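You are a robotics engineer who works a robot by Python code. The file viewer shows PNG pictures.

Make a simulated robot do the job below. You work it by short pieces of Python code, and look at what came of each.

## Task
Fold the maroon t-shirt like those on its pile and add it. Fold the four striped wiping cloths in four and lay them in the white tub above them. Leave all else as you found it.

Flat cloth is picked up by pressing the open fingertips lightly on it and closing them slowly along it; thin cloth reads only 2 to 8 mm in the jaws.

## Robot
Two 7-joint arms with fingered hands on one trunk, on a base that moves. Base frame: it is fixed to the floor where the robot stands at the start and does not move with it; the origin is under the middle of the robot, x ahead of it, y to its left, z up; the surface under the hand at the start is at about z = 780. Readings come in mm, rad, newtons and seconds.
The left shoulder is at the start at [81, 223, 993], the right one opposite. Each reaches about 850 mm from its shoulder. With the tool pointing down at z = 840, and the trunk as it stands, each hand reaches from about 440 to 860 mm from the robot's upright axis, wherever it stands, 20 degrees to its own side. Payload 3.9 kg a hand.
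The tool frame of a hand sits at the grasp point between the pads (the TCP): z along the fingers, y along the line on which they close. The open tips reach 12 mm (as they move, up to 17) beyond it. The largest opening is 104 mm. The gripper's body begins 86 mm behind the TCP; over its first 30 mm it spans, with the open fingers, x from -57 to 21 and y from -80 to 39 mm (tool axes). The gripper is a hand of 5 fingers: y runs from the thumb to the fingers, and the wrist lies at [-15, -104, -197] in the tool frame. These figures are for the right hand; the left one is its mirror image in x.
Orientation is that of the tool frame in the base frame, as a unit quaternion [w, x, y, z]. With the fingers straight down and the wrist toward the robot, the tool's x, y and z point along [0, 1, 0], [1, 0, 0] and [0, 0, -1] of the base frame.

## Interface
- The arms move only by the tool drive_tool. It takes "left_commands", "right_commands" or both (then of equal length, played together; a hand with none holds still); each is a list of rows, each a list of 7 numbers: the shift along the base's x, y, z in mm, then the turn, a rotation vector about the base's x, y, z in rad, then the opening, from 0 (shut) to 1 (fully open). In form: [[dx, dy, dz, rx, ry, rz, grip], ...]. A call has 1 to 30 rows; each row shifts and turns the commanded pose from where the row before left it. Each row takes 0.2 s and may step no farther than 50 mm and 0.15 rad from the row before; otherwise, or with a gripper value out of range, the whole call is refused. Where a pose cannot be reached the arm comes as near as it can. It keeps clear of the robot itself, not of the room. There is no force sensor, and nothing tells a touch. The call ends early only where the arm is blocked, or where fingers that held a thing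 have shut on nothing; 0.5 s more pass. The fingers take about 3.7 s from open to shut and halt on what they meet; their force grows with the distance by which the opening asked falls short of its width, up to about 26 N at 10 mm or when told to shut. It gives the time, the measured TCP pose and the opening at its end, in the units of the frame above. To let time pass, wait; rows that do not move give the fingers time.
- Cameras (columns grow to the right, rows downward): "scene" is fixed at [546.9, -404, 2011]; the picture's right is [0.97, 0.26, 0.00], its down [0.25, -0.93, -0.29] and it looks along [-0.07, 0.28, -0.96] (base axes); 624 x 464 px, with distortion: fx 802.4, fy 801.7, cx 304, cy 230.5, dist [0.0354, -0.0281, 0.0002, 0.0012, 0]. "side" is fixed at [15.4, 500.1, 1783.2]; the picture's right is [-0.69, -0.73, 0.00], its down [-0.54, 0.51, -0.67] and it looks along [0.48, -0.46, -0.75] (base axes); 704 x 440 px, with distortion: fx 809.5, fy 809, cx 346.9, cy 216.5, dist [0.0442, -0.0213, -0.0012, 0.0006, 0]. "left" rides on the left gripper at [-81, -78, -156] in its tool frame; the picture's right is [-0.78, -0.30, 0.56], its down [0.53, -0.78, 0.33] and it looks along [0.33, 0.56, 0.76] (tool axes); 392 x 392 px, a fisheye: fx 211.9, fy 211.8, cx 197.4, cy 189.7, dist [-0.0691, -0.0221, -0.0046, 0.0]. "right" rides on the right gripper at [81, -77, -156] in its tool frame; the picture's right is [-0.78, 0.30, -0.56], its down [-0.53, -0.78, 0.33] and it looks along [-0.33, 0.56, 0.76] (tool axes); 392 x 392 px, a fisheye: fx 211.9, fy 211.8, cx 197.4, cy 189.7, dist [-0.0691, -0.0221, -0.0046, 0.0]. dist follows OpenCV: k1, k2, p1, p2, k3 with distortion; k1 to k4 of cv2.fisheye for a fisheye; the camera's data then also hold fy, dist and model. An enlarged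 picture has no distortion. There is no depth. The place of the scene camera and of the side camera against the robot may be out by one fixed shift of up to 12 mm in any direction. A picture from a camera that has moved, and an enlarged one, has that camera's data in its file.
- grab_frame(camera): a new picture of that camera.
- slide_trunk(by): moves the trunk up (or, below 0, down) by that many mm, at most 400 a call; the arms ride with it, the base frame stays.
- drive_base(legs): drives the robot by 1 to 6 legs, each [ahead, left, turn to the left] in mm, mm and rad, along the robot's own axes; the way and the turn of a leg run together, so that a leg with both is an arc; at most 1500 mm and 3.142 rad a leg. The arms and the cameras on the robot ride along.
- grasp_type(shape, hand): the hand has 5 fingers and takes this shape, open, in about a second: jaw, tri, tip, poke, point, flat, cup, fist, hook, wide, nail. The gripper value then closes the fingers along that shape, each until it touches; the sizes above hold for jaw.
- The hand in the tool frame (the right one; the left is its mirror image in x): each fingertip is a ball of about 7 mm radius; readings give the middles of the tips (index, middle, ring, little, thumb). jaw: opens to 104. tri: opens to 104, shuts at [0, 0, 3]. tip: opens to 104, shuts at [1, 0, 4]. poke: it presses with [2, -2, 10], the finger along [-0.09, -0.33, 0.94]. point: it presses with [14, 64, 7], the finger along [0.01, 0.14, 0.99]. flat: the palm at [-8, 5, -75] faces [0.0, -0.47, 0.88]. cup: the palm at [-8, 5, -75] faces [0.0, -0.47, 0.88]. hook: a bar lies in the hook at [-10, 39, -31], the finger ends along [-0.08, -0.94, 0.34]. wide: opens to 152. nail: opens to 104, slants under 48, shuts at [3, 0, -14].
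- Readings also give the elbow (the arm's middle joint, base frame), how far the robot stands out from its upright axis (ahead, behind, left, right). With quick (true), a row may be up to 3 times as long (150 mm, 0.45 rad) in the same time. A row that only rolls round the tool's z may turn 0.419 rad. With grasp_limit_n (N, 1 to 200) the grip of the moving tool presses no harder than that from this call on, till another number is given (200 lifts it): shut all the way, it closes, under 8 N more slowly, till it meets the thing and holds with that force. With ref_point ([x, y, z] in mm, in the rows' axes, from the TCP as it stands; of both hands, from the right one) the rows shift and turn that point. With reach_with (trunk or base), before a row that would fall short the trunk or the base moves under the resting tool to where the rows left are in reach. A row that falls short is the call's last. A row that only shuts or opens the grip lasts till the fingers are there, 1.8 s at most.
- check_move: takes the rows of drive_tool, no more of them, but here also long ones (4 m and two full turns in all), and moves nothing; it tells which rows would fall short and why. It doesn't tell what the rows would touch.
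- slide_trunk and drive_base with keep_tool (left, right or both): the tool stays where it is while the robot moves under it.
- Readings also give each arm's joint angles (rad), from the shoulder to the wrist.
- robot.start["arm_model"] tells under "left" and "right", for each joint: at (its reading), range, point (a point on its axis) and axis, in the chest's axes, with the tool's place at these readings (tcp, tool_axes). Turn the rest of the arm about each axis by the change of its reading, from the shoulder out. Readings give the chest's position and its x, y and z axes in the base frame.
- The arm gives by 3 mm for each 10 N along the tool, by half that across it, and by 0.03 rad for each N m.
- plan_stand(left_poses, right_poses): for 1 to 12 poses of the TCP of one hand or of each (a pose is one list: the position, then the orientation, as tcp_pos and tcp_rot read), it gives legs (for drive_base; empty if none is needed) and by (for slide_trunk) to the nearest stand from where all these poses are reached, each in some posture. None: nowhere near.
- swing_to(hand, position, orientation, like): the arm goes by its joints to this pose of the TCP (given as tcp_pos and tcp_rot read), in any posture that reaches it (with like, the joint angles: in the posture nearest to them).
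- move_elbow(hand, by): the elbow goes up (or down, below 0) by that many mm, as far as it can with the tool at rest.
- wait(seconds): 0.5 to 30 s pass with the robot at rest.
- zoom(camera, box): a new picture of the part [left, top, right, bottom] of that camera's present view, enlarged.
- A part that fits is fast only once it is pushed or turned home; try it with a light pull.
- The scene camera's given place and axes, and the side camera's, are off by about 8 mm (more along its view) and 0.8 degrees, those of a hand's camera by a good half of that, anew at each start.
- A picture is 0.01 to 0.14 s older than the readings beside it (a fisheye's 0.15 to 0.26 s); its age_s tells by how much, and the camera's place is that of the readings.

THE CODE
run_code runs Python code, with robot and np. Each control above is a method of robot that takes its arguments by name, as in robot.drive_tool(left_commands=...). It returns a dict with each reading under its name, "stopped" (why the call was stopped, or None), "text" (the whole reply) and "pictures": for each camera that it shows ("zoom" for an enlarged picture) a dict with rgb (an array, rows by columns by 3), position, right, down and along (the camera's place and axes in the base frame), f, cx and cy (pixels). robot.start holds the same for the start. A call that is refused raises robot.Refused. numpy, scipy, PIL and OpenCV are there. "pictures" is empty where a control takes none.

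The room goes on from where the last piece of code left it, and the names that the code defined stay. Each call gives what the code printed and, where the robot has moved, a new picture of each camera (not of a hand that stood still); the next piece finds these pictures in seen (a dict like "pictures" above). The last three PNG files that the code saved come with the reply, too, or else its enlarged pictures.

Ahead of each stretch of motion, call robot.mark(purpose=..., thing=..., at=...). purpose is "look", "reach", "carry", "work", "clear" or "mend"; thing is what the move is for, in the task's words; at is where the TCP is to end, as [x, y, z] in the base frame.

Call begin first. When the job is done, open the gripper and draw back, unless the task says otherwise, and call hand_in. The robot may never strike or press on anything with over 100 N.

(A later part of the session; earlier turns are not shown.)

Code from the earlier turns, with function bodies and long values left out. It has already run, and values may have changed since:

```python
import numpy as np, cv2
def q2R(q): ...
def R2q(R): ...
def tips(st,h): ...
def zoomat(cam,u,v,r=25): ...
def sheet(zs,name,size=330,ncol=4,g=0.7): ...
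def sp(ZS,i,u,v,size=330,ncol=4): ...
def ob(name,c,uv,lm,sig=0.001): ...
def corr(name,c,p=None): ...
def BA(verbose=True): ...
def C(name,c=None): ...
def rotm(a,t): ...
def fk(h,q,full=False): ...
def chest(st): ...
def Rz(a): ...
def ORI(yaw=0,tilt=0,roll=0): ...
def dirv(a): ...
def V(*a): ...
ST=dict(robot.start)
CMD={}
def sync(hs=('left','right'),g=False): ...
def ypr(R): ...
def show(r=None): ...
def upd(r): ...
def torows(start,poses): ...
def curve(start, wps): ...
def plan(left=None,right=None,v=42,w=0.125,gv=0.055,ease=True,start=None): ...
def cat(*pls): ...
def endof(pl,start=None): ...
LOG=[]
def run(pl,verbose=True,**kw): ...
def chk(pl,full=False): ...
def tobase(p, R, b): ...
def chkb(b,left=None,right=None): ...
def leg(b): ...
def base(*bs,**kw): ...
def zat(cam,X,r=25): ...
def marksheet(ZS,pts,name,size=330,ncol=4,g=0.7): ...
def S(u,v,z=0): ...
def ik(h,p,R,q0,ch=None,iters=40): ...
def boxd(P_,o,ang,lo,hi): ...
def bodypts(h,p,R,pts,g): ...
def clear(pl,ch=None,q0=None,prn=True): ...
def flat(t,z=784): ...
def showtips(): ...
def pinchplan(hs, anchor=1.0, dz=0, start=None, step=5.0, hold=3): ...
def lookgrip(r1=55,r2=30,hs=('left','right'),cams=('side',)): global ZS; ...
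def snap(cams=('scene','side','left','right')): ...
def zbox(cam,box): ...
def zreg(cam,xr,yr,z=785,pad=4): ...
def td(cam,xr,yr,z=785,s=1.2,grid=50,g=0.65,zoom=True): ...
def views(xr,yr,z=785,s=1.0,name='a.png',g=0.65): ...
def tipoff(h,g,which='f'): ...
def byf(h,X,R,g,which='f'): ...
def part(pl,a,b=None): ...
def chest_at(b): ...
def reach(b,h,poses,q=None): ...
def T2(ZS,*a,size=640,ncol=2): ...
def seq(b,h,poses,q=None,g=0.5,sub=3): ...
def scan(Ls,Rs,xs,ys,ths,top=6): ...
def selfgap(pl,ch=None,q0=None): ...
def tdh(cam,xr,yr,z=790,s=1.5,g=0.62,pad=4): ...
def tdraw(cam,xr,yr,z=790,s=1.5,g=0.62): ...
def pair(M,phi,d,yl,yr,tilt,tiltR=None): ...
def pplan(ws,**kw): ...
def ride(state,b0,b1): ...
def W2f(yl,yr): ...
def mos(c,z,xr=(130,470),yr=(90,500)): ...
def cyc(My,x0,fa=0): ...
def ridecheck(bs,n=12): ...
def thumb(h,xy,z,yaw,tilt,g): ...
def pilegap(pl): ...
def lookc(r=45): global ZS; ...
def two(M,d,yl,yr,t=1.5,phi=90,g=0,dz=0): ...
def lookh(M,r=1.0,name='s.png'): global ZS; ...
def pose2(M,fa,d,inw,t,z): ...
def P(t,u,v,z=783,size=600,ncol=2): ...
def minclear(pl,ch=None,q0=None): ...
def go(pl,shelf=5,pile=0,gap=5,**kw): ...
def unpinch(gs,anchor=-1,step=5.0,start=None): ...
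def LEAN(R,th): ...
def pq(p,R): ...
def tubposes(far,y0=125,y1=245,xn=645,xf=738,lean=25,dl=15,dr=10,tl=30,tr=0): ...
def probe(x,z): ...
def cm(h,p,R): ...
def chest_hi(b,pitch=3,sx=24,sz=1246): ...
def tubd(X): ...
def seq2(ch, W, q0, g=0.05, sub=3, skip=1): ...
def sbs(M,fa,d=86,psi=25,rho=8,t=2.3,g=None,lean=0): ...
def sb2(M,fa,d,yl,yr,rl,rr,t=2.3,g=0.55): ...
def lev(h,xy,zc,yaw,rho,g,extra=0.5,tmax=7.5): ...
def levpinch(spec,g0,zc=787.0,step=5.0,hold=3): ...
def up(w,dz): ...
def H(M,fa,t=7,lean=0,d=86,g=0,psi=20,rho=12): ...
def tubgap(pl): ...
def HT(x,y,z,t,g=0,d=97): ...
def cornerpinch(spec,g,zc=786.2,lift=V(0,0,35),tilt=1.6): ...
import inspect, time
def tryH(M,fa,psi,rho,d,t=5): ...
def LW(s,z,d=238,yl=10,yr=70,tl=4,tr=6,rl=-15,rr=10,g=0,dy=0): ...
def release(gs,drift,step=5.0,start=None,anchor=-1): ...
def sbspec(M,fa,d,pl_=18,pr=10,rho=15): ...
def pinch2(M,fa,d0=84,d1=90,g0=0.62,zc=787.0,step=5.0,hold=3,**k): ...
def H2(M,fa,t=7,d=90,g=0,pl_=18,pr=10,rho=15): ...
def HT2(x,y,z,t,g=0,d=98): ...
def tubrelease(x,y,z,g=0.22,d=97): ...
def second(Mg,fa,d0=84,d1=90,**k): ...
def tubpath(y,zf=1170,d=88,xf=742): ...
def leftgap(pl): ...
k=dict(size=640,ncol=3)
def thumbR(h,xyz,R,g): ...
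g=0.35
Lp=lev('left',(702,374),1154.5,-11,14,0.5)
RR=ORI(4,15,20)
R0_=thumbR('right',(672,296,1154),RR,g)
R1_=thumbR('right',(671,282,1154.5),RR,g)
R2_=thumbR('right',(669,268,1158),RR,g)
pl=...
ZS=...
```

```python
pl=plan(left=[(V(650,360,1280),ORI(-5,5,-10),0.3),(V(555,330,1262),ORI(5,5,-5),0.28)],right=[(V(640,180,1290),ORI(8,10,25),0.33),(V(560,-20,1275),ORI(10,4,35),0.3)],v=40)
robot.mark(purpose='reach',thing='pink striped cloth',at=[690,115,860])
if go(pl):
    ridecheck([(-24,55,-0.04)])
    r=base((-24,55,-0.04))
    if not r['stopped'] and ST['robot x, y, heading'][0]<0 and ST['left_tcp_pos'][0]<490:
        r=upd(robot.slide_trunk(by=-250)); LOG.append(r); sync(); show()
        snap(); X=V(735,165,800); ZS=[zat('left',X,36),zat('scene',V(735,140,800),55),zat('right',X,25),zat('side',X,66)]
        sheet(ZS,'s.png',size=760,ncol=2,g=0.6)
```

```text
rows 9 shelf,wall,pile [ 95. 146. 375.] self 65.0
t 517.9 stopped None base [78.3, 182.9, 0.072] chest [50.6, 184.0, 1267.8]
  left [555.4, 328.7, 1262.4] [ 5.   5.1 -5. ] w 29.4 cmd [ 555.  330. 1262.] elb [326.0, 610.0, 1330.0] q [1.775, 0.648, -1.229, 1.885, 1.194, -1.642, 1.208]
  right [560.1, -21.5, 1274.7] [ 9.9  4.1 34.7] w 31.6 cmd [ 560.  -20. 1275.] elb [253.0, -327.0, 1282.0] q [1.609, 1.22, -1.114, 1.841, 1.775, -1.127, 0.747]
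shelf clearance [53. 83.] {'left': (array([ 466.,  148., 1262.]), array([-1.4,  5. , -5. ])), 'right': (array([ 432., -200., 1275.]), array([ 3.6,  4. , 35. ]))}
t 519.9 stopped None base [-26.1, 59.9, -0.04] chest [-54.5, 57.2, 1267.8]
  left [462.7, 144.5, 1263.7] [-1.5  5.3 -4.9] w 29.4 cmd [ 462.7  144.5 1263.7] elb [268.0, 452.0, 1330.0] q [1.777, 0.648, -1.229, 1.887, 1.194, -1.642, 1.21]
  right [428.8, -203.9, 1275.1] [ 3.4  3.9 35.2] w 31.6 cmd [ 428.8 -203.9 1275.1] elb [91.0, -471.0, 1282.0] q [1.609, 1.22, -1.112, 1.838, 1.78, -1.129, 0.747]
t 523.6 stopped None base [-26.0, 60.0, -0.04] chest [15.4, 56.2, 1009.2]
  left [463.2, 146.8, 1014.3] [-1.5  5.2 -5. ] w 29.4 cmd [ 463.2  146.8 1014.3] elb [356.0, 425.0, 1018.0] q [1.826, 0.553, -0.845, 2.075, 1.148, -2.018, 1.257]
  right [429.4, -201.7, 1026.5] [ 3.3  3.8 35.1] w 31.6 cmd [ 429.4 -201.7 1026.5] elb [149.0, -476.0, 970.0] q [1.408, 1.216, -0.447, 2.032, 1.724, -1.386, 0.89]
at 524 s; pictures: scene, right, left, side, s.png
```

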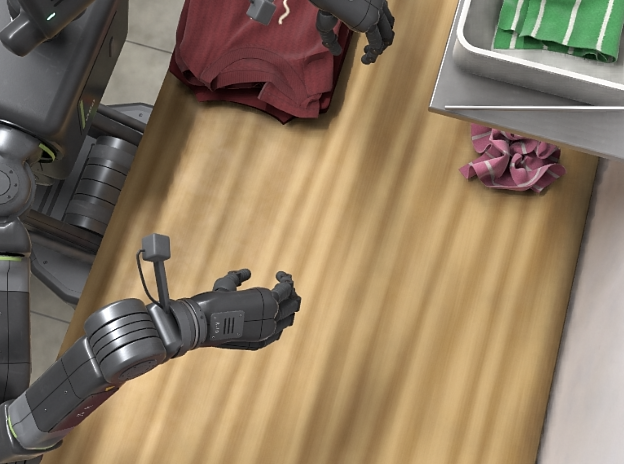

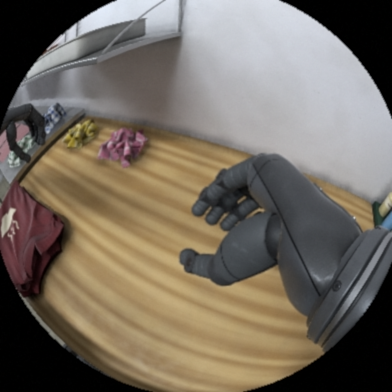

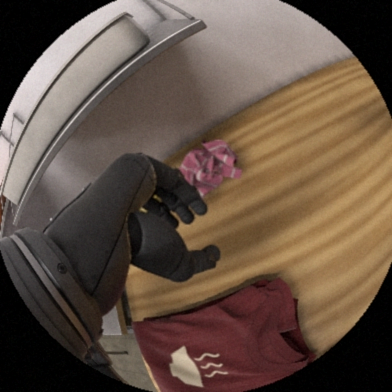

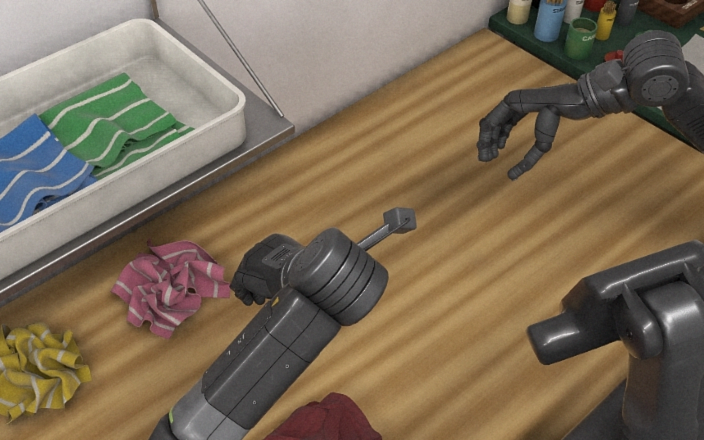

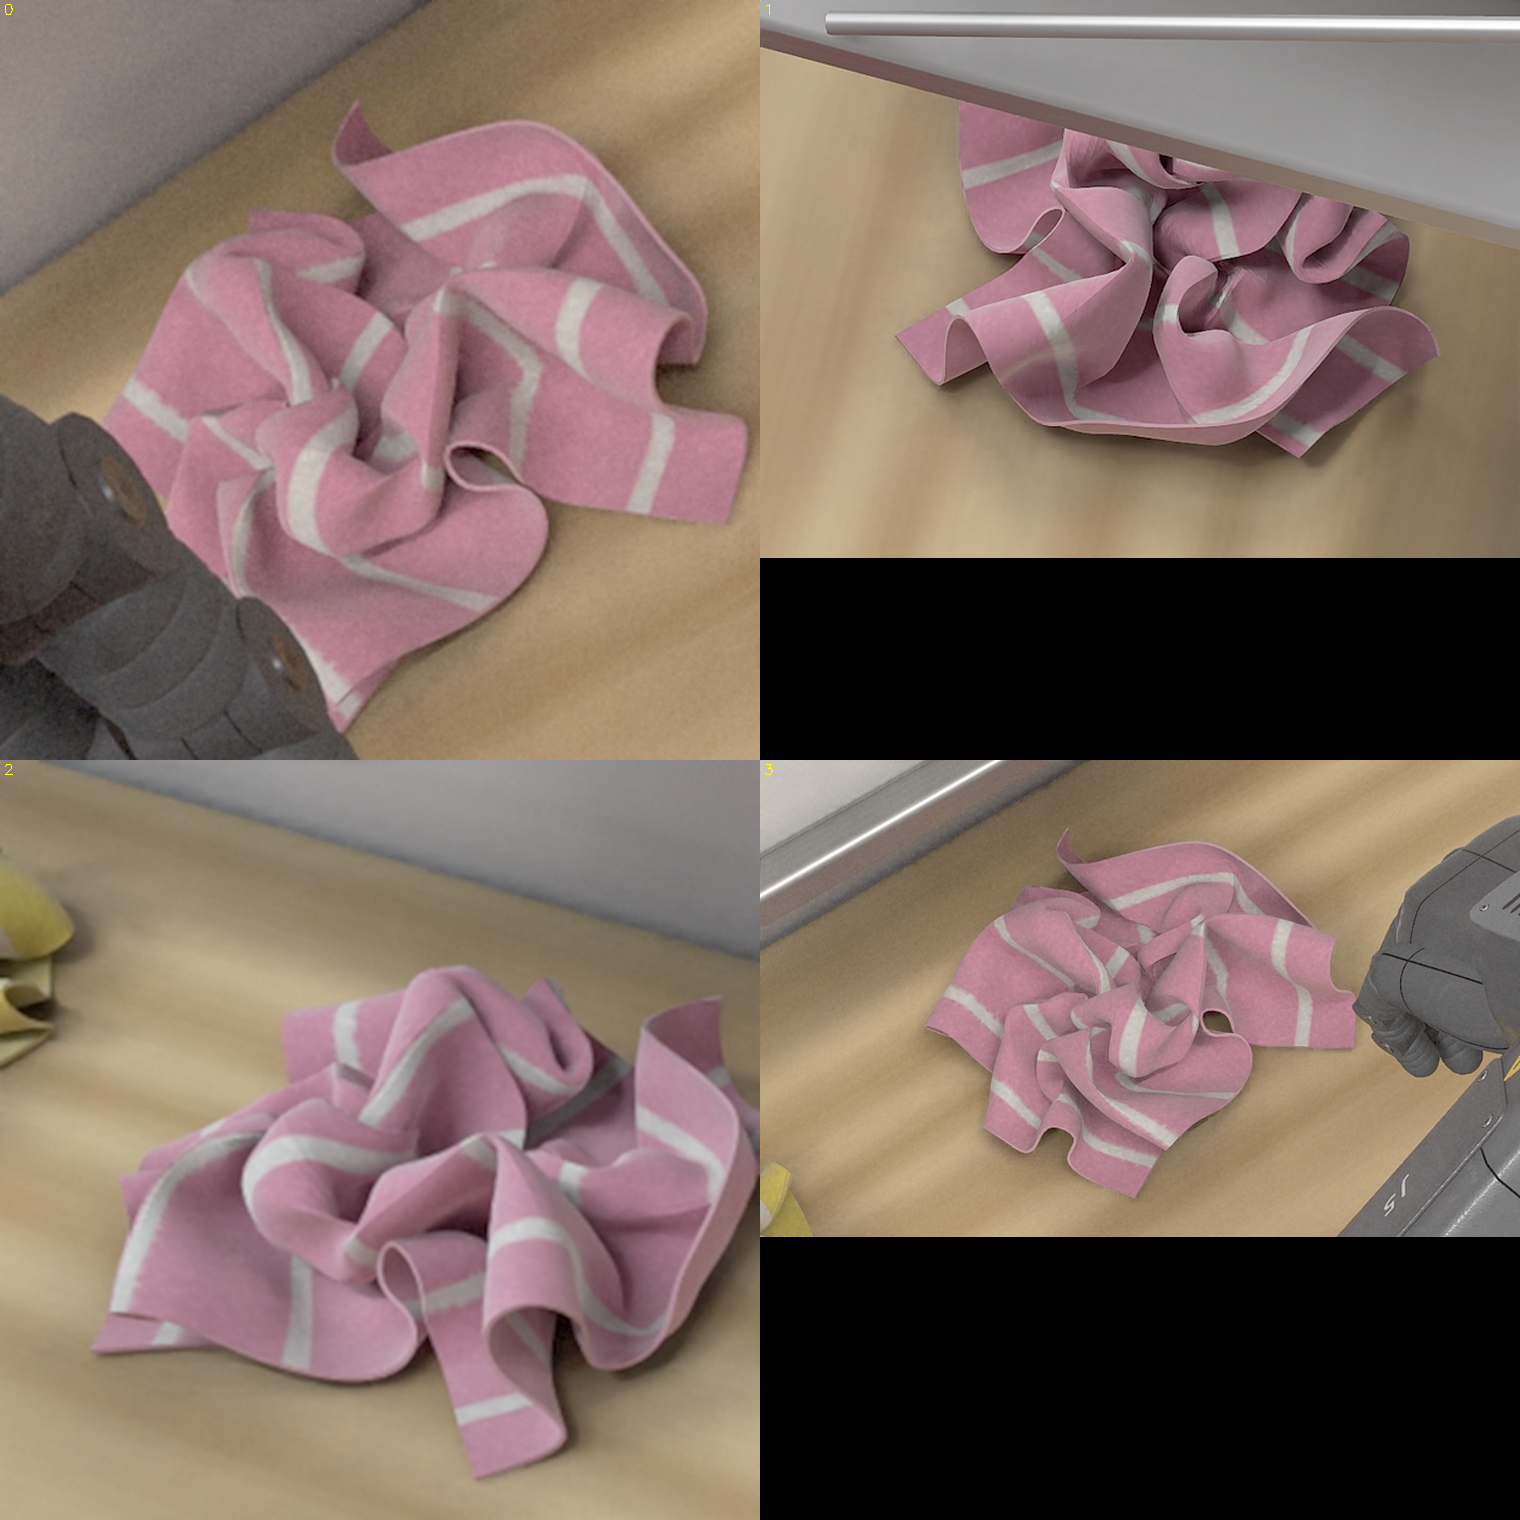

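```python
k=dict(size=760)
for n,a in [('tip',((0,727,523),(1,895,337),(2,475,1478),(3,1354,1048))),('foot',((0,746,422),(1,940,385),(2,562,1440))),('crest edge',((0,680,318),(1,958,318),(2,525,1308),(3,1333,938))),('crest stripe',((0,582,281),(1,1038,294),(2,525,1224),(3,1283,921))),('far foot',((0,697,362),(1,1035,422),(2,610,1368))),('apex',((0,447,290),(1,1130,250),(2,492,1140),(3,1203,920))),('hem loop',((0,455,455),(1,1058,212),(2,395,1245),(3,1205,1015))),('far corner',((0,357,101),(1,1440,356),(2,720,996),(3,1066,828)))]:
    print(n,T2(ZS,*a,**k))
```

```text
tip (array([662.7, 109. , 781.8]), [0.6, 0.6, 2.1, 2.0])
foot (array([679.4,  94.7, 784.9]), [1.5, 1.1, 2.2])
crest edge (array([679.2,  96.1, 828.9]), [2.9, 5.1, 4.9, 5.3])
crest stripe (array([700. , 108.4, 833. ]), [1.8, 4.5, 4.4, 3.3])
far foot (array([710.3,  97.2, 778.2]), [0.5, 4.4, 4.6])
apex (array([724.7, 133.1, 831.2]), [1.3, 2.3, 3.1, 3.5])
hem loop (array([703.2, 152.8, 806.8]), [1.3, 0.9, 1.3, 1.8])
far corner (array([829.3, 135.2, 805.6]), [0.7, 0.6, 2.3, 2.5])
at 524 s; pictures: none, as the robot has not moved
```

```python
RL=ORI(-50,4,2); T=V(690,104,811)
p1=plan(left=[(V(500,135,915),ORI(-15,5,-2),0.3),(V(610,118,858),ORI(-38,5,0),0.32),(T+V(-3,2,38),RL,0.32),(T,RL,0.32)],v=[40,36,28,12])
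p2=pinchplan(['left'],anchor=0,start=endof(p1),step=6,hold=3)
p3=plan(left=[(T+V(-40,-12,38),RL,0)],start=endof(p2),v=18,ease=False)
robot.mark(purpose='reach',thing='pink striped cloth',at=[float(x) for x in T])
if go(cat(p1,p2,p3),shelf=8):
    snap(); X=V(665,100,830); ZS=[zat('left',X,80),zat('right',X,28),zat('scene',X,60)]
    sheet(ZS,'s.png',size=640,ncol=3,g=0.6)
```

```text
rows 27 shelf,wall,pile [ 14. 122. -70.] self 258.0
NOT RUN: clearance {'left': array([ 8, 13,  4])}
at 524 s; pictures: scene, side
```

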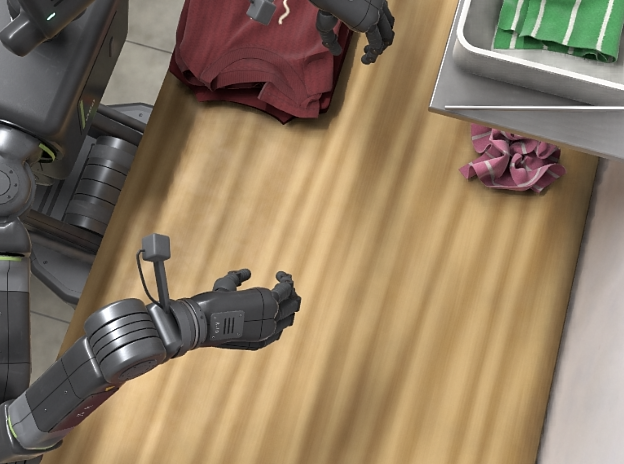

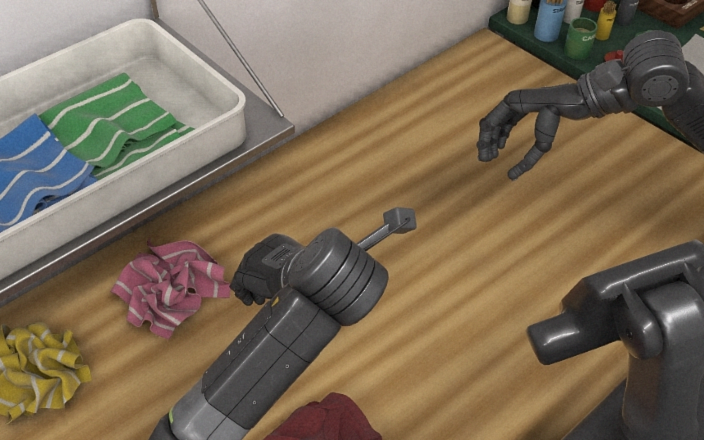

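```python
m=minclear(p1)['left'][:,2]; print(m.round())
nn=int(np.argmax(m<0)); print(nn)
if nn>0 and go(part(p1,0,nn),shelf=8):
    rest=part(p1,nn); print(minclear(rest)['left'].round().T)
```

```text
[ 77.  22. -25. -56. -70. -69. -60. -45. -25. -11. -13. -18. -25. -29.]
2
rows 2 shelf,wall,pile [ 93. 349.  22.] self 269.0
t 525.2 stopped None base [-26.0, 60.0, -0.04] chest [16.1, 56.3, 1008.8]
  left [480.6, 140.5, 952.6] [-8.5  5.1 -3.4] w 30.1 cmd [478.3 140.7 954.4] elb [339.0, 455.0, 1002.0] q [1.778, 0.663, -1.025, 2.122, 1.112, -1.758, 1.185]
  right [430.3, -201.8, 1025.3] [ 3.3  3.7 35.3] w 31.6 cmd [ 429.4 -201.7 1026.5] elb [149.0, -476.0, 969.0] q [1.408, 1.216, -0.447, 2.03, 1.724, -1.386, 0.89]
[[115. 117.  88.  58.  34.  17.  14.  16.  22.  33.  47.  54.]
 [332. 309. 276. 240. 206. 174. 142. 125. 123. 122. 122. 122.]
 [ 69.  55.  44.  38.  36.  39.  44.  48.  45.  40.  33.  29.]]
at 525 s; pictures: scene, left, side
```

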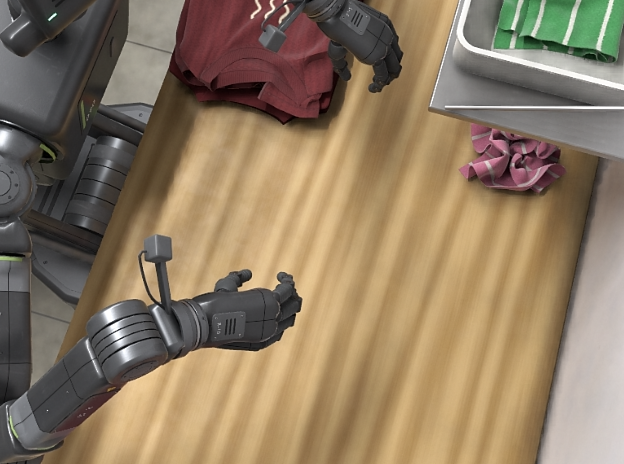

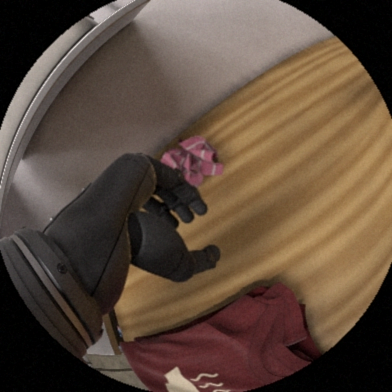

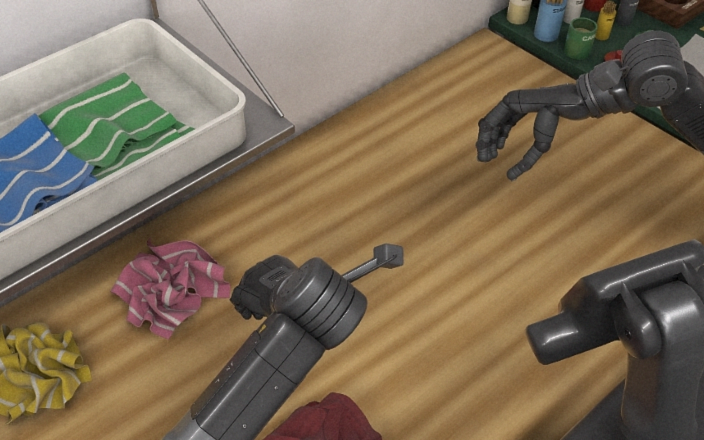

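```python
if go(cat(rest,p2,p3),shelf=8):
    snap(); X=V(665,100,830); ZS=[zat('left',X,80),zat('right',X,28),zat('scene',X,60)]
    sheet(ZS,'s.png',size=640,ncol=3,g=0.6)
```

```text
rows 25 shelf,wall,pile [ 14. 122.  29.] self 258.0
t 532.2 stopped None base [-26.0, 60.0, -0.04] chest [16.4, 56.0, 1009.3]
  left [651.8, 91.4, 846.6] [-49.8   4.    2. ] w 7.4 cmd [650.  92. 849.] elb [368.0, 388.0, 953.0] q [1.625, 0.44, -1.121, 1.3, 1.299, -1.155, -0.054]
  right [430.2, -202.1, 1025.1] [ 3.4  3.7 35.2] w 31.6 cmd [ 429.4 -201.7 1026.5] elb [148.0, -477.0, 970.0] q [1.405, 1.22, -0.447, 2.033, 1.726, -1.382, 0.89]
at 532 s; pictures: scene, left, side, s.png
```

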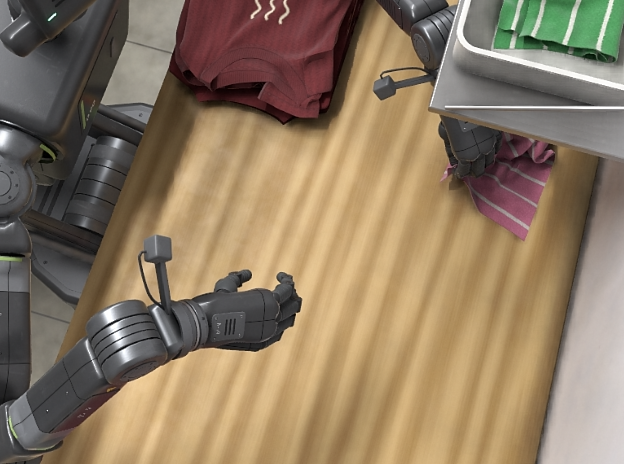

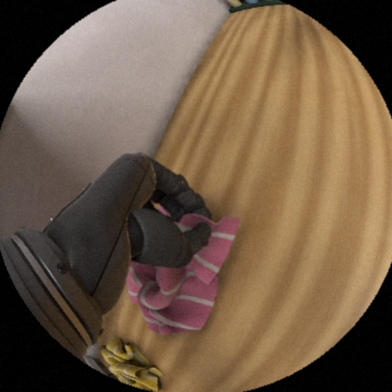

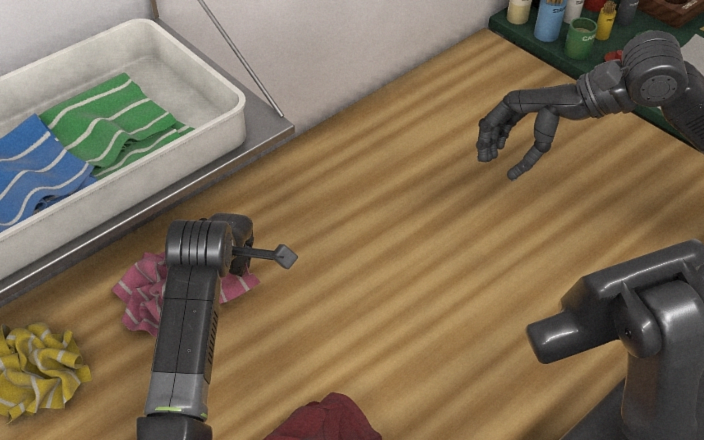

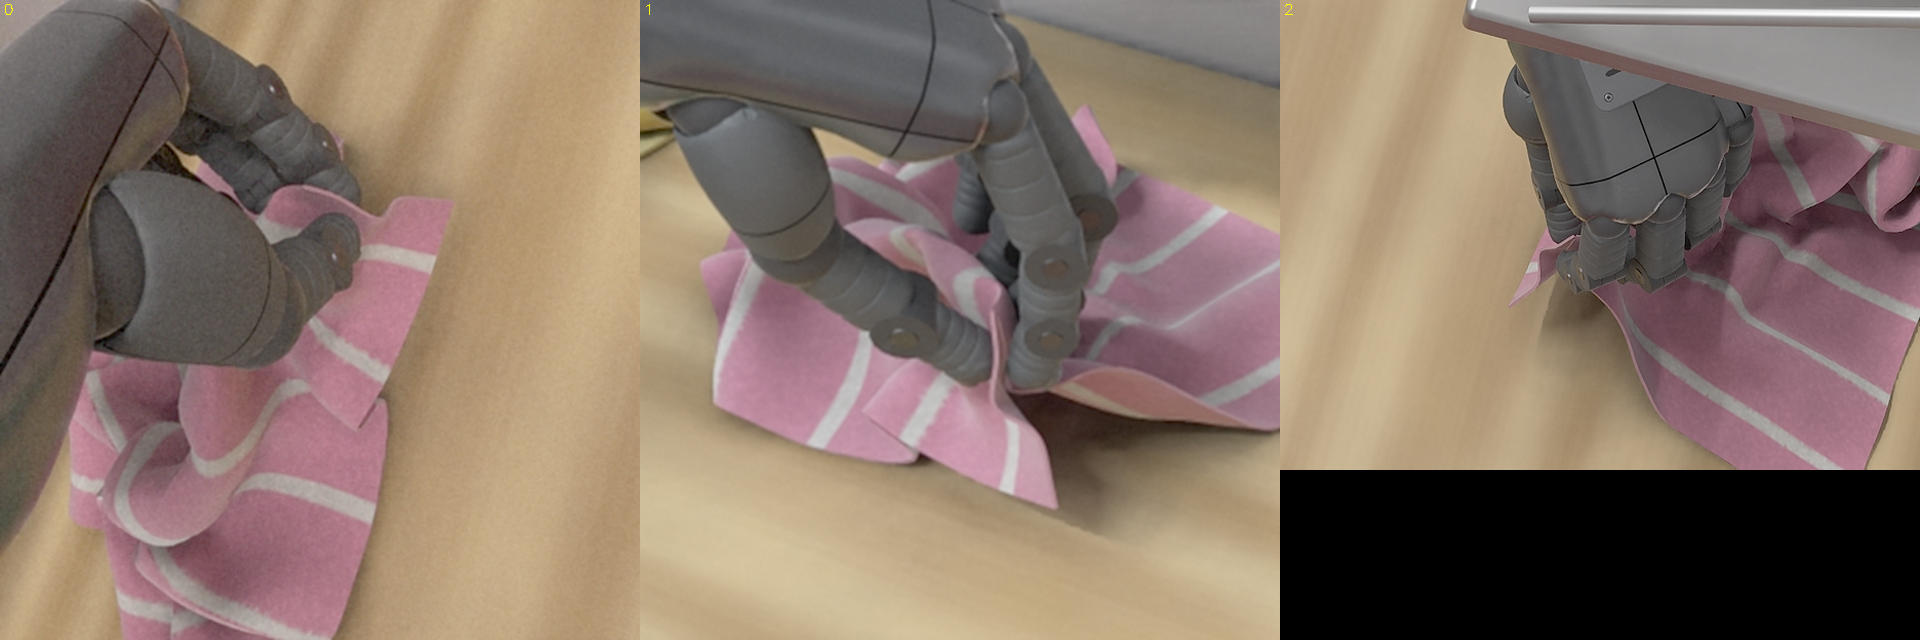

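```python
pl=plan(left=[(V(560,45,872),ORI(-32,4,-5),0),(V(495,5,975),ORI(-15,2,-40),0),(V(485,0,1145),ORI(-6,0,-88),0)],v=32,w=0.11)
robot.mark(purpose='carry',thing='pink striped cloth',at=[485,0,1145])
if go(pl,shelf=8):
    time.sleep(1.0); snap(); X=V(485,-30,1120)
    ZS=[zat('scene',V(485,-30,1080),66),zat('right',V(485,-25,1040),68),zat('left',X,70),zat('side',V(480,-30,1040),110)]
    sheet(ZS,'s.png',size=760,ncol=2,g=0.55)
```

```text
rows 19 shelf,wall,pile [ 18. 182.  -9.] self 177.0
NOT RUN: clearance {'left': array([ 0,  0, 18])}
at 532 s; pictures: scene, side
```

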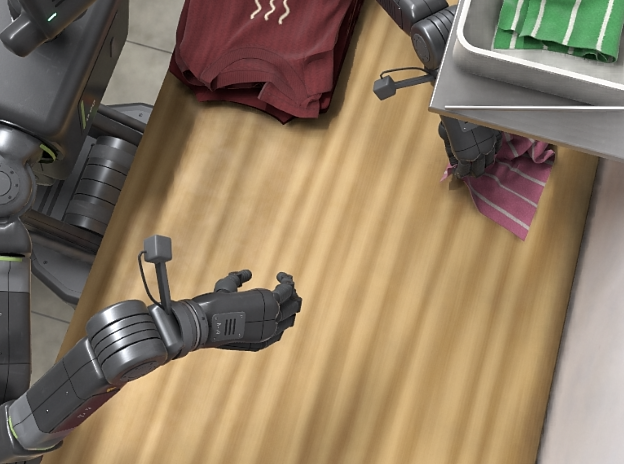

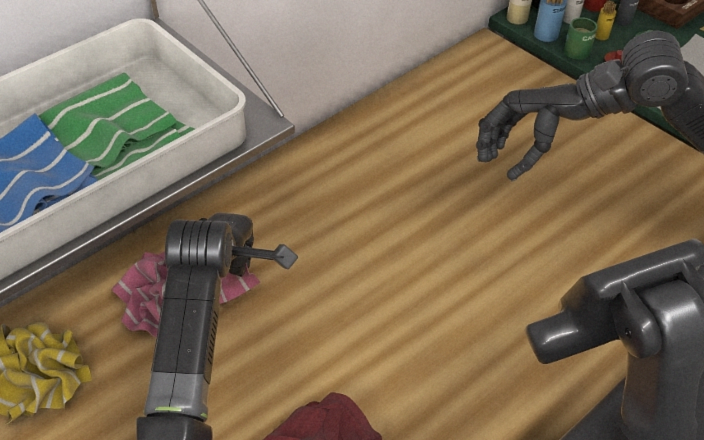

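```python
def staged(pl,minpile=5,**kw):
    while True:
        m=minclear(pl); mm=np.min([m[h][:,2] for h in m],0)
        if mm.min()>=minpile: return go(pl,**kw)
        nn=int(np.argmax(mm<minpile))
        if nn==0: print('cannot stage',mm.round()); return False
        if not go(part(pl,0,nn),**kw): return False
        pl=part(pl,nn)
if staged(pl,shelf=8):
    time.sleep(1.0); snap(); X=V(485,-30,1120)
    ZS=[zat('scene',V(485,-30,1080),66),zat('right',V(485,-25,1040),68),zat('left',X,70),zat('side',V(480,-30,1040),110)]
    sheet(ZS,'s.png',size=760,ncol=2,g=0.55)
```

```text
rows 15 shelf,wall,pile [ 18. 182.   5.] self 177.0
t 535.7 stopped None base [-26.0, 60.0, -0.04] chest [15.7, 56.0, 1009.9]
  left [487.9, -0.2, 1065.0] [ -9.9   1.6 -67.4] w 7.4 cmd [ 487.     1.  1066.9] elb [349.0, 414.0, 916.0] q [1.461, 0.506, -0.681, 1.981, 1.199, -1.096, 1.552]
  right [430.2, -202.3, 1025.1] [ 3.3  3.7 35.3] w 31.6 cmd [ 429.4 -201.7 1026.5] elb [147.0, -477.0, 970.0] q [1.401, 1.218, -0.447, 2.032, 1.724, -1.381, 0.888]
cannot stage [ -2.  -6.  -9. -11.]
at 536 s; pictures: scene, left, side
```

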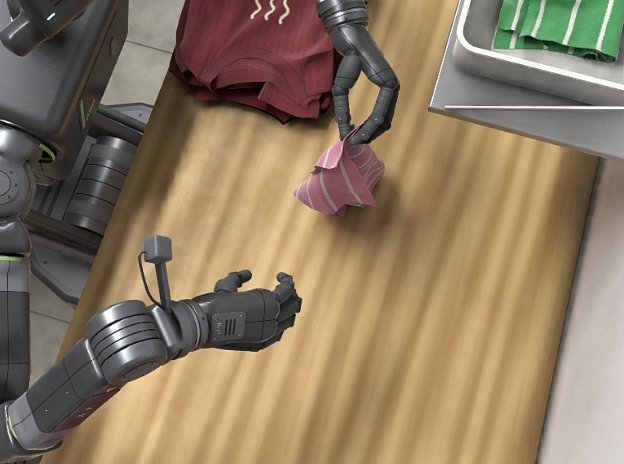

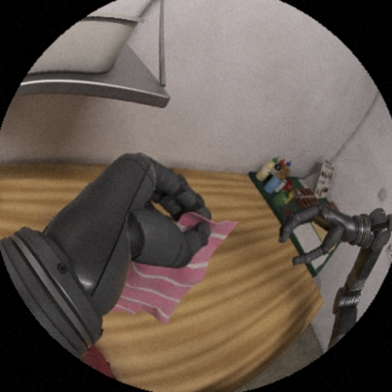

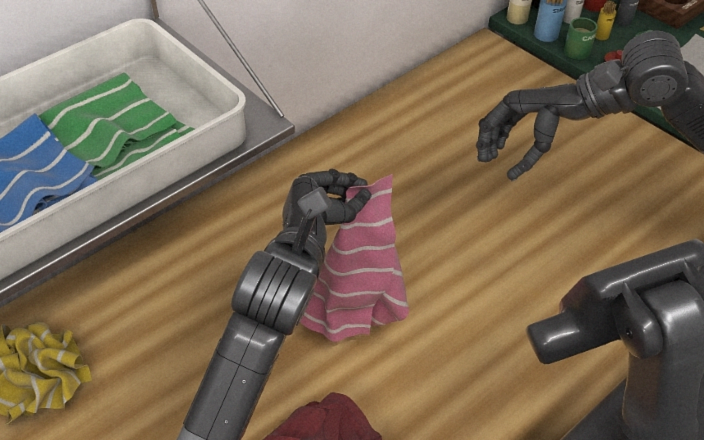

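```python
r=upd(robot.move_elbow(hand='left',by=80)); LOG.append(r); show()
snap(); X=V(480,-30,1050)
ZS=[zat('scene',V(480,-25,1000),66),zat('right',V(480,-25,960),62),zat('left',X,70),zat('side',V(480,-30,980),100)]
sheet(ZS,'s.png',size=760,ncol=2,g=0.55)
```

```text
t 539.9 stopped None base [-26.0, 60.0, -0.04] chest [16.5, 56.2, 1008.5]
  left [488.9, 0.5, 1064.6] [ -9.4   1.7 -67.6] w 7.4 cmd [ 487.     1.  1066.9] elb [332.0, 466.0, 993.0] q [1.751, 0.705, -1.072, 1.984, 1.306, -0.785, 1.693]
  right [430.5, -202.2, 1024.9] [ 3.3  3.7 35.3] w 31.6 cmd [ 429.4 -201.7 1026.5] elb [149.0, -477.0, 969.0] q [1.408, 1.218, -0.447, 2.03, 1.726, -1.386, 0.888]
at 540 s; pictures: scene, side, s.png
```

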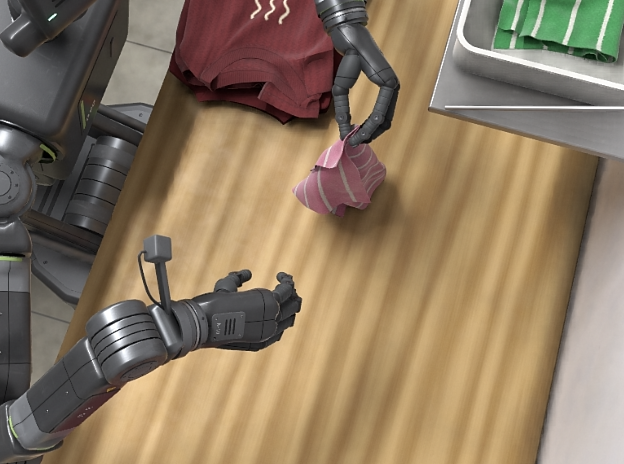

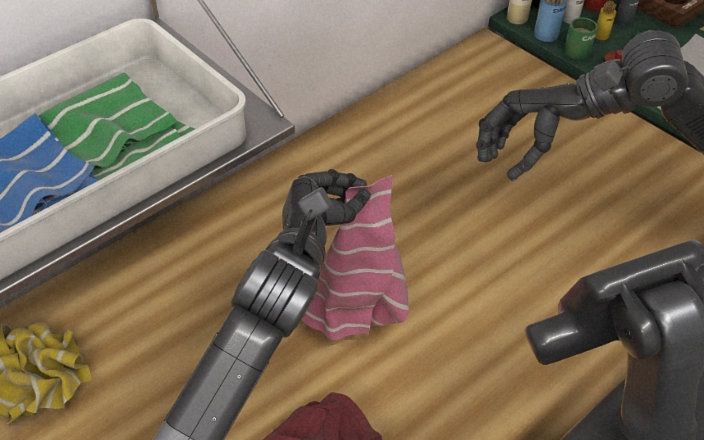

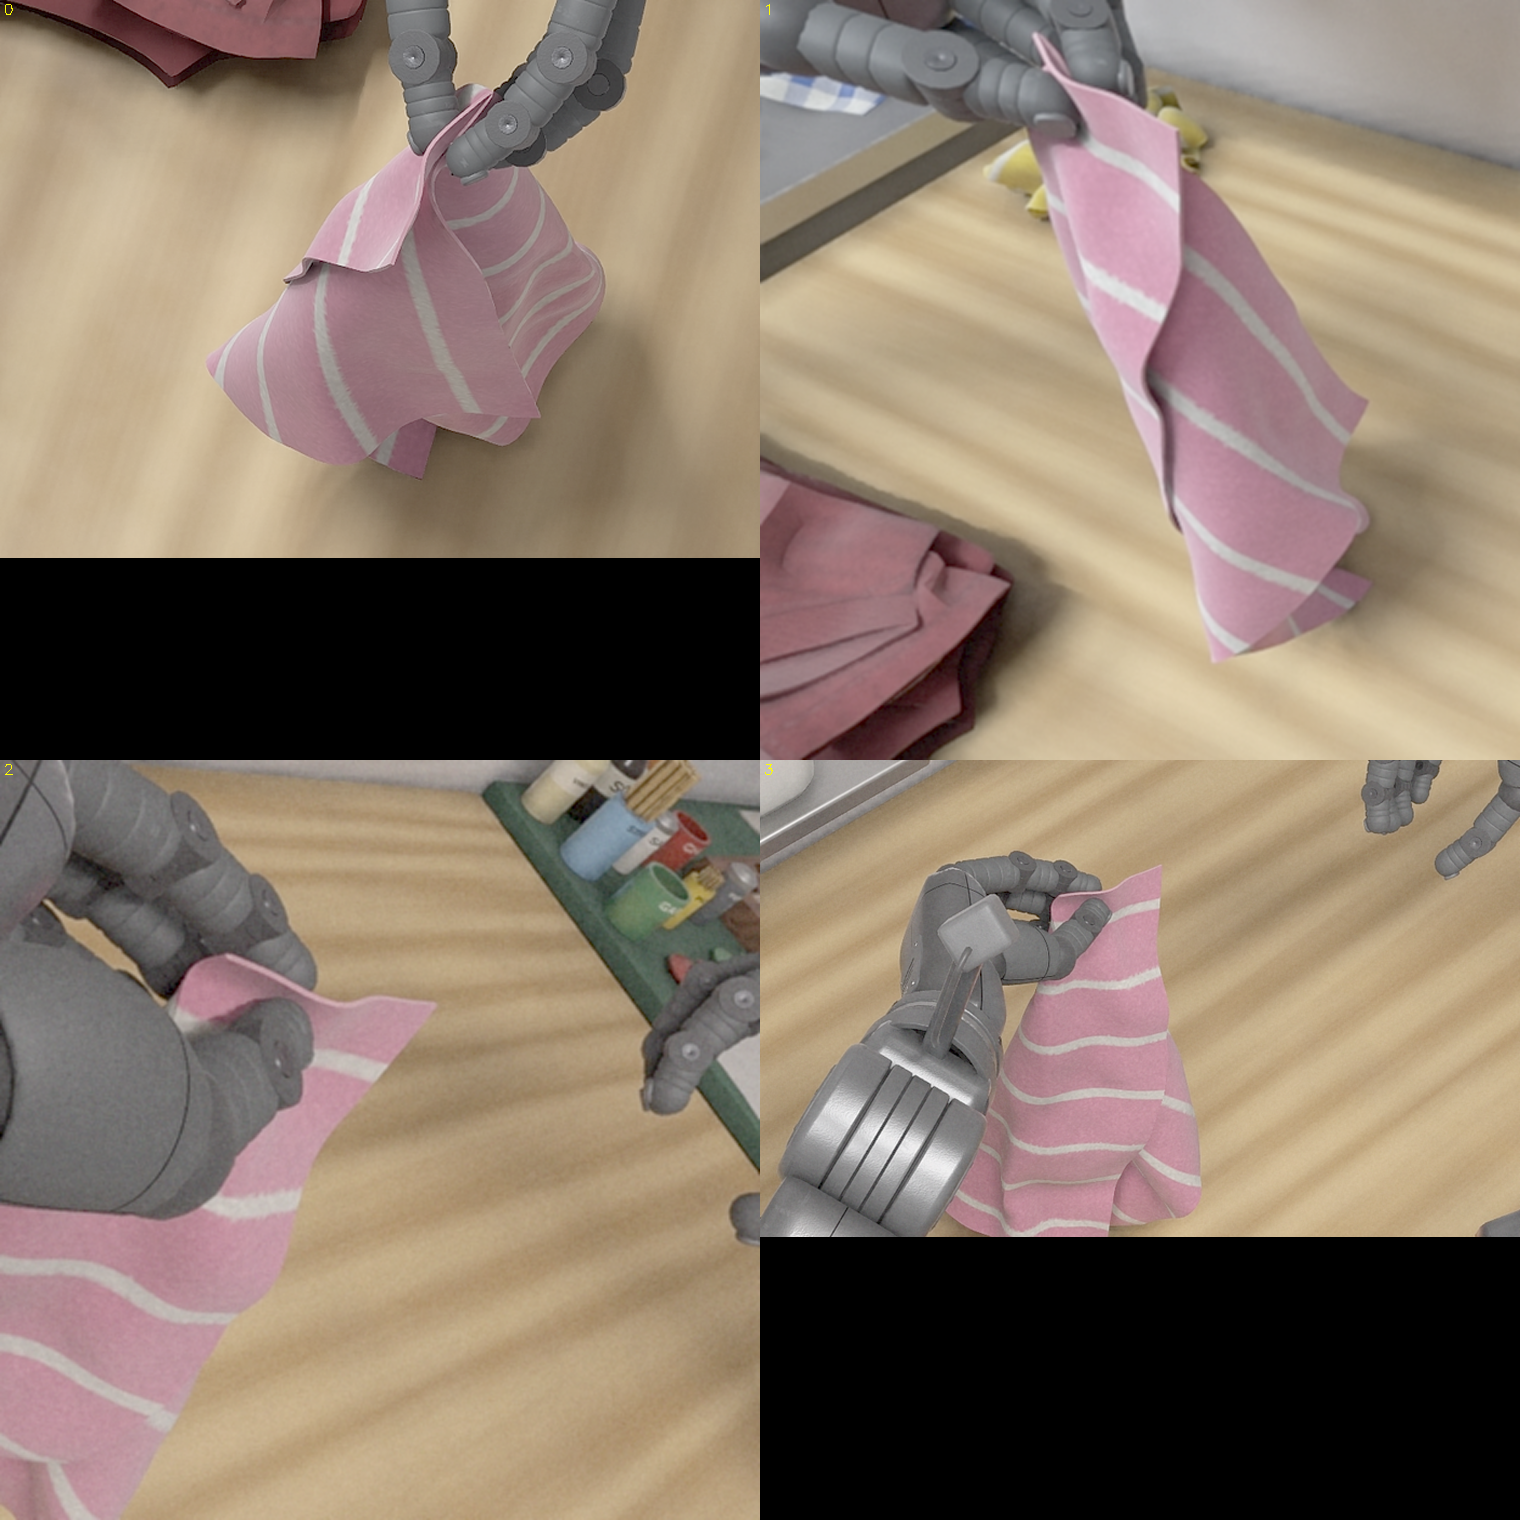

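```python
k=dict(size=760)
for n,a in [('C1',((0,393,265),(1,1178,129),(2,436,1003),(3,1161,865))),('s1 end',((0,345,262),(1,1178,212),(2,384,1074),(3,1159,903))),('s2 end',((0,310,260),(1,1162,312),(2,298,1198),(3,1160,973))),('top mid',((0,420,205),(1,1112,92),(2,345,1000),(3,1122,880))),('C3',((0,540,417),(1,1368,402))),('C3 s1',((0,471,412),(1,1349,440))),('body s1',((0,408,240),(1,1190,255))),('body edge',((0,440,215),(1,1190,170))),('C4',((0,421,478),(1,1371,582)))]:
    print(n,T2(ZS,*a,**k))
print(tips(ST,'left').round())
```

```text
C1 (array([ 485.4,  -46. , 1070.9]), [0.7, 0.2, 1.2, 0.5])
s1 end (array([ 476.2,  -40.6, 1050.7]), [5.8, 2.2, 1.8, 3.8])
s2 end (array([ 463.1,  -28.8, 1016.9]), [6.4, 2.4, 2.4, 2.6])
top mid (array([ 490.4,  -22.3, 1071.1]), [3.2, 2.6, 2.6, 1.3])
C3 (array([538. , -20.1, 891. ]), [0.4, 0.4])
C3 s1 (array([514.4, -25.1, 892.3]), [0.7, 0.7])
body s1 (array([ 487. ,  -19.4, 1019.6]), [2.7, 2.7])
body edge (array([ 497.4,  -20.7, 1045.2]), [4.6, 4.6])
C4 (array([498.5, -16.5, 778.5]), [0.5, 0.5])
[[ 501.   -7. 1068.]
 [ 499.    0. 1053.]
 [ 498.   10. 1039.]
 [ 504.   26. 1030.]
 [ 489.   -0. 1066.]]
at 540 s; pictures: none, as the robot has not moved
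```

```python
ad=80; R=rotm(dirv(ad),np.radians(20))@ORI(ad-90,0,82); T=V(482,-33,1061)
p1=plan(right=[(T-dirv(ad)*75+V(0,0,0),R,0.26),(T-dirv(ad)*30,R,0.23),(T,R,0.21)],v=[35,20,11],w=0.11)
p2=pinchplan(['right'],anchor=0,start=endof(p1),step=6,hold=3)
robot.mark(purpose='reach',thing='pink striped cloth',at=[float(x) for x in T])
if go(cat(p1,p2)):
    snap(); X=T+V(0,5,-3)
    ZS=[zat('scene',X,40),zat('side',X,45),zat('right',X,50)]
    sheet(ZS,'s.png',size=640,ncol=3,g=0.55)
```

```text
rows 22 shelf,wall,pile [109. 345. 235.] self 9.0
t 547.6 stopped None base [-26.0, 60.0, -0.04] chest [16.6, 56.7, 1008.6]
  left [488.3, 0.6, 1064.8] [ -9.4   1.7 -67.6] w 7.4 cmd [ 487.     1.  1066.9] elb [332.0, 465.0, 993.0] q [1.749, 0.703, -1.07, 1.988, 1.304, -0.787, 1.695]
  right [482.8, -33.1, 1059.1] [-10.  -19.8  82.1] w 6.2 cmd [ 482.  -33. 1061.] elb [238.0, -420.0, 922.0] q [1.374, 0.874, -0.614, 2.166, 1.293, -1.021, 2.091]
at 548 s; pictures: scene, right, side, s.png
```

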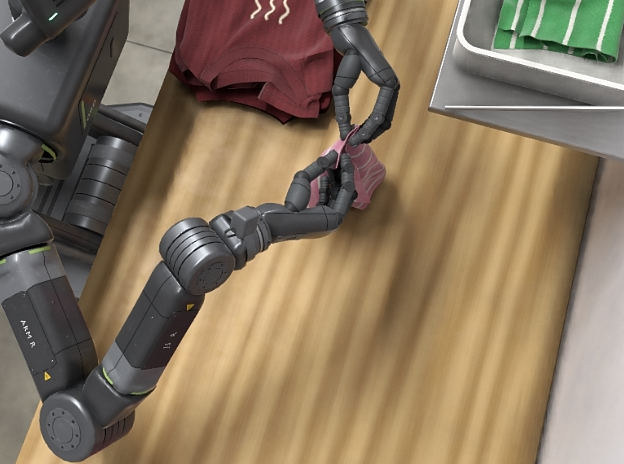

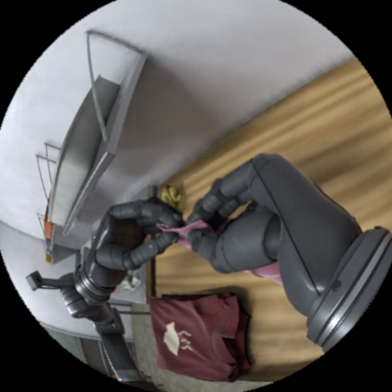

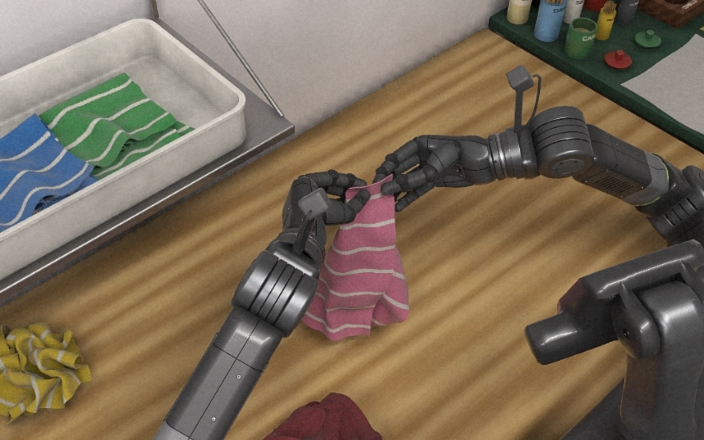

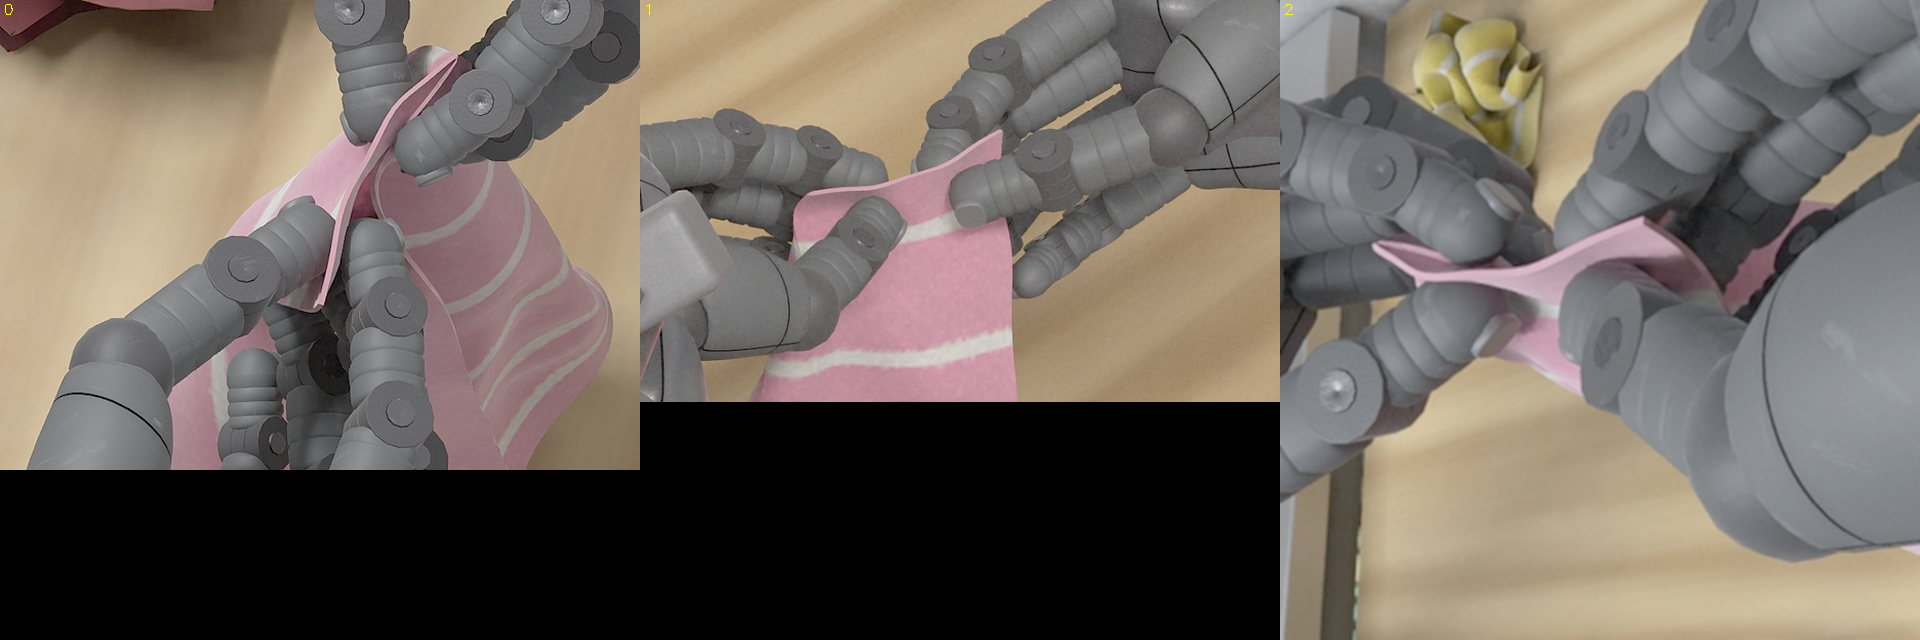

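```python
Lc=CMD['left']; Rc=CMD['right']
p1=plan(left=[(Lc[0]+V(0,2,0),Lc[1],0.22),(Lc[0]+V(2,26,8),Lc[1],0.3)],right=[(Rc[0],Rc[1],0),(Rc[0]+V(0,-15,8),Rc[1],0)],v=12,ease=False)
def RT(yaw,roll,tw=18): return rotm(dirv(yaw+90),np.radians(tw))@ORI(yaw,0,roll)
p2=plan(left=[(V(495,35,1040),ORI(-9,0,-64),0.34),(V(500,-5,975),ORI(-10,0,-60),0.34)],right=[(V(465,-120,1130),RT(10,76),0),(V(440,-175,1172),RT(35,68),0)],start=endof(p1),v=26,w=0.085)
robot.mark(purpose='work',thing='pink striped cloth',at=[440,-175,1172])
if staged(cat(p1,p2)):
    time.sleep(1.5); snap(); X=V(445,-165,970)
    ZS=[zat('scene',X,75),zat('side',X,115),zat('left',X,80),zat('right',X,60)]
    sheet(ZS,'s.png',size=760,ncol=2,g=0.55)
```

```text
rows 19 shelf,wall,pile [ 42. 312.  53.] self 9.0
t 552.5 stopped None base [-26.0, 60.0, -0.04] chest [16.9, 56.5, 1009.2]
  left [501.2, -5.6, 972.7] [-10.   -0.2 -60. ] w 35.6 cmd [500.  -5. 975.] elb [333.0, 461.0, 965.0] q [1.646, 0.689, -1.169, 1.981, 1.203, -0.782, 1.62]
  right [441.7, -175.7, 1170.3] [ 35.2 -17.8  67.9] w 5.6 cmd [ 440. -175. 1172.] elb [289.0, -382.0, 1027.0] q [1.847, 0.705, -0.553, 1.15, 2.194, -1.906, 0.915]
at 556 s; pictures: scene, right, left, side, s.png
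```

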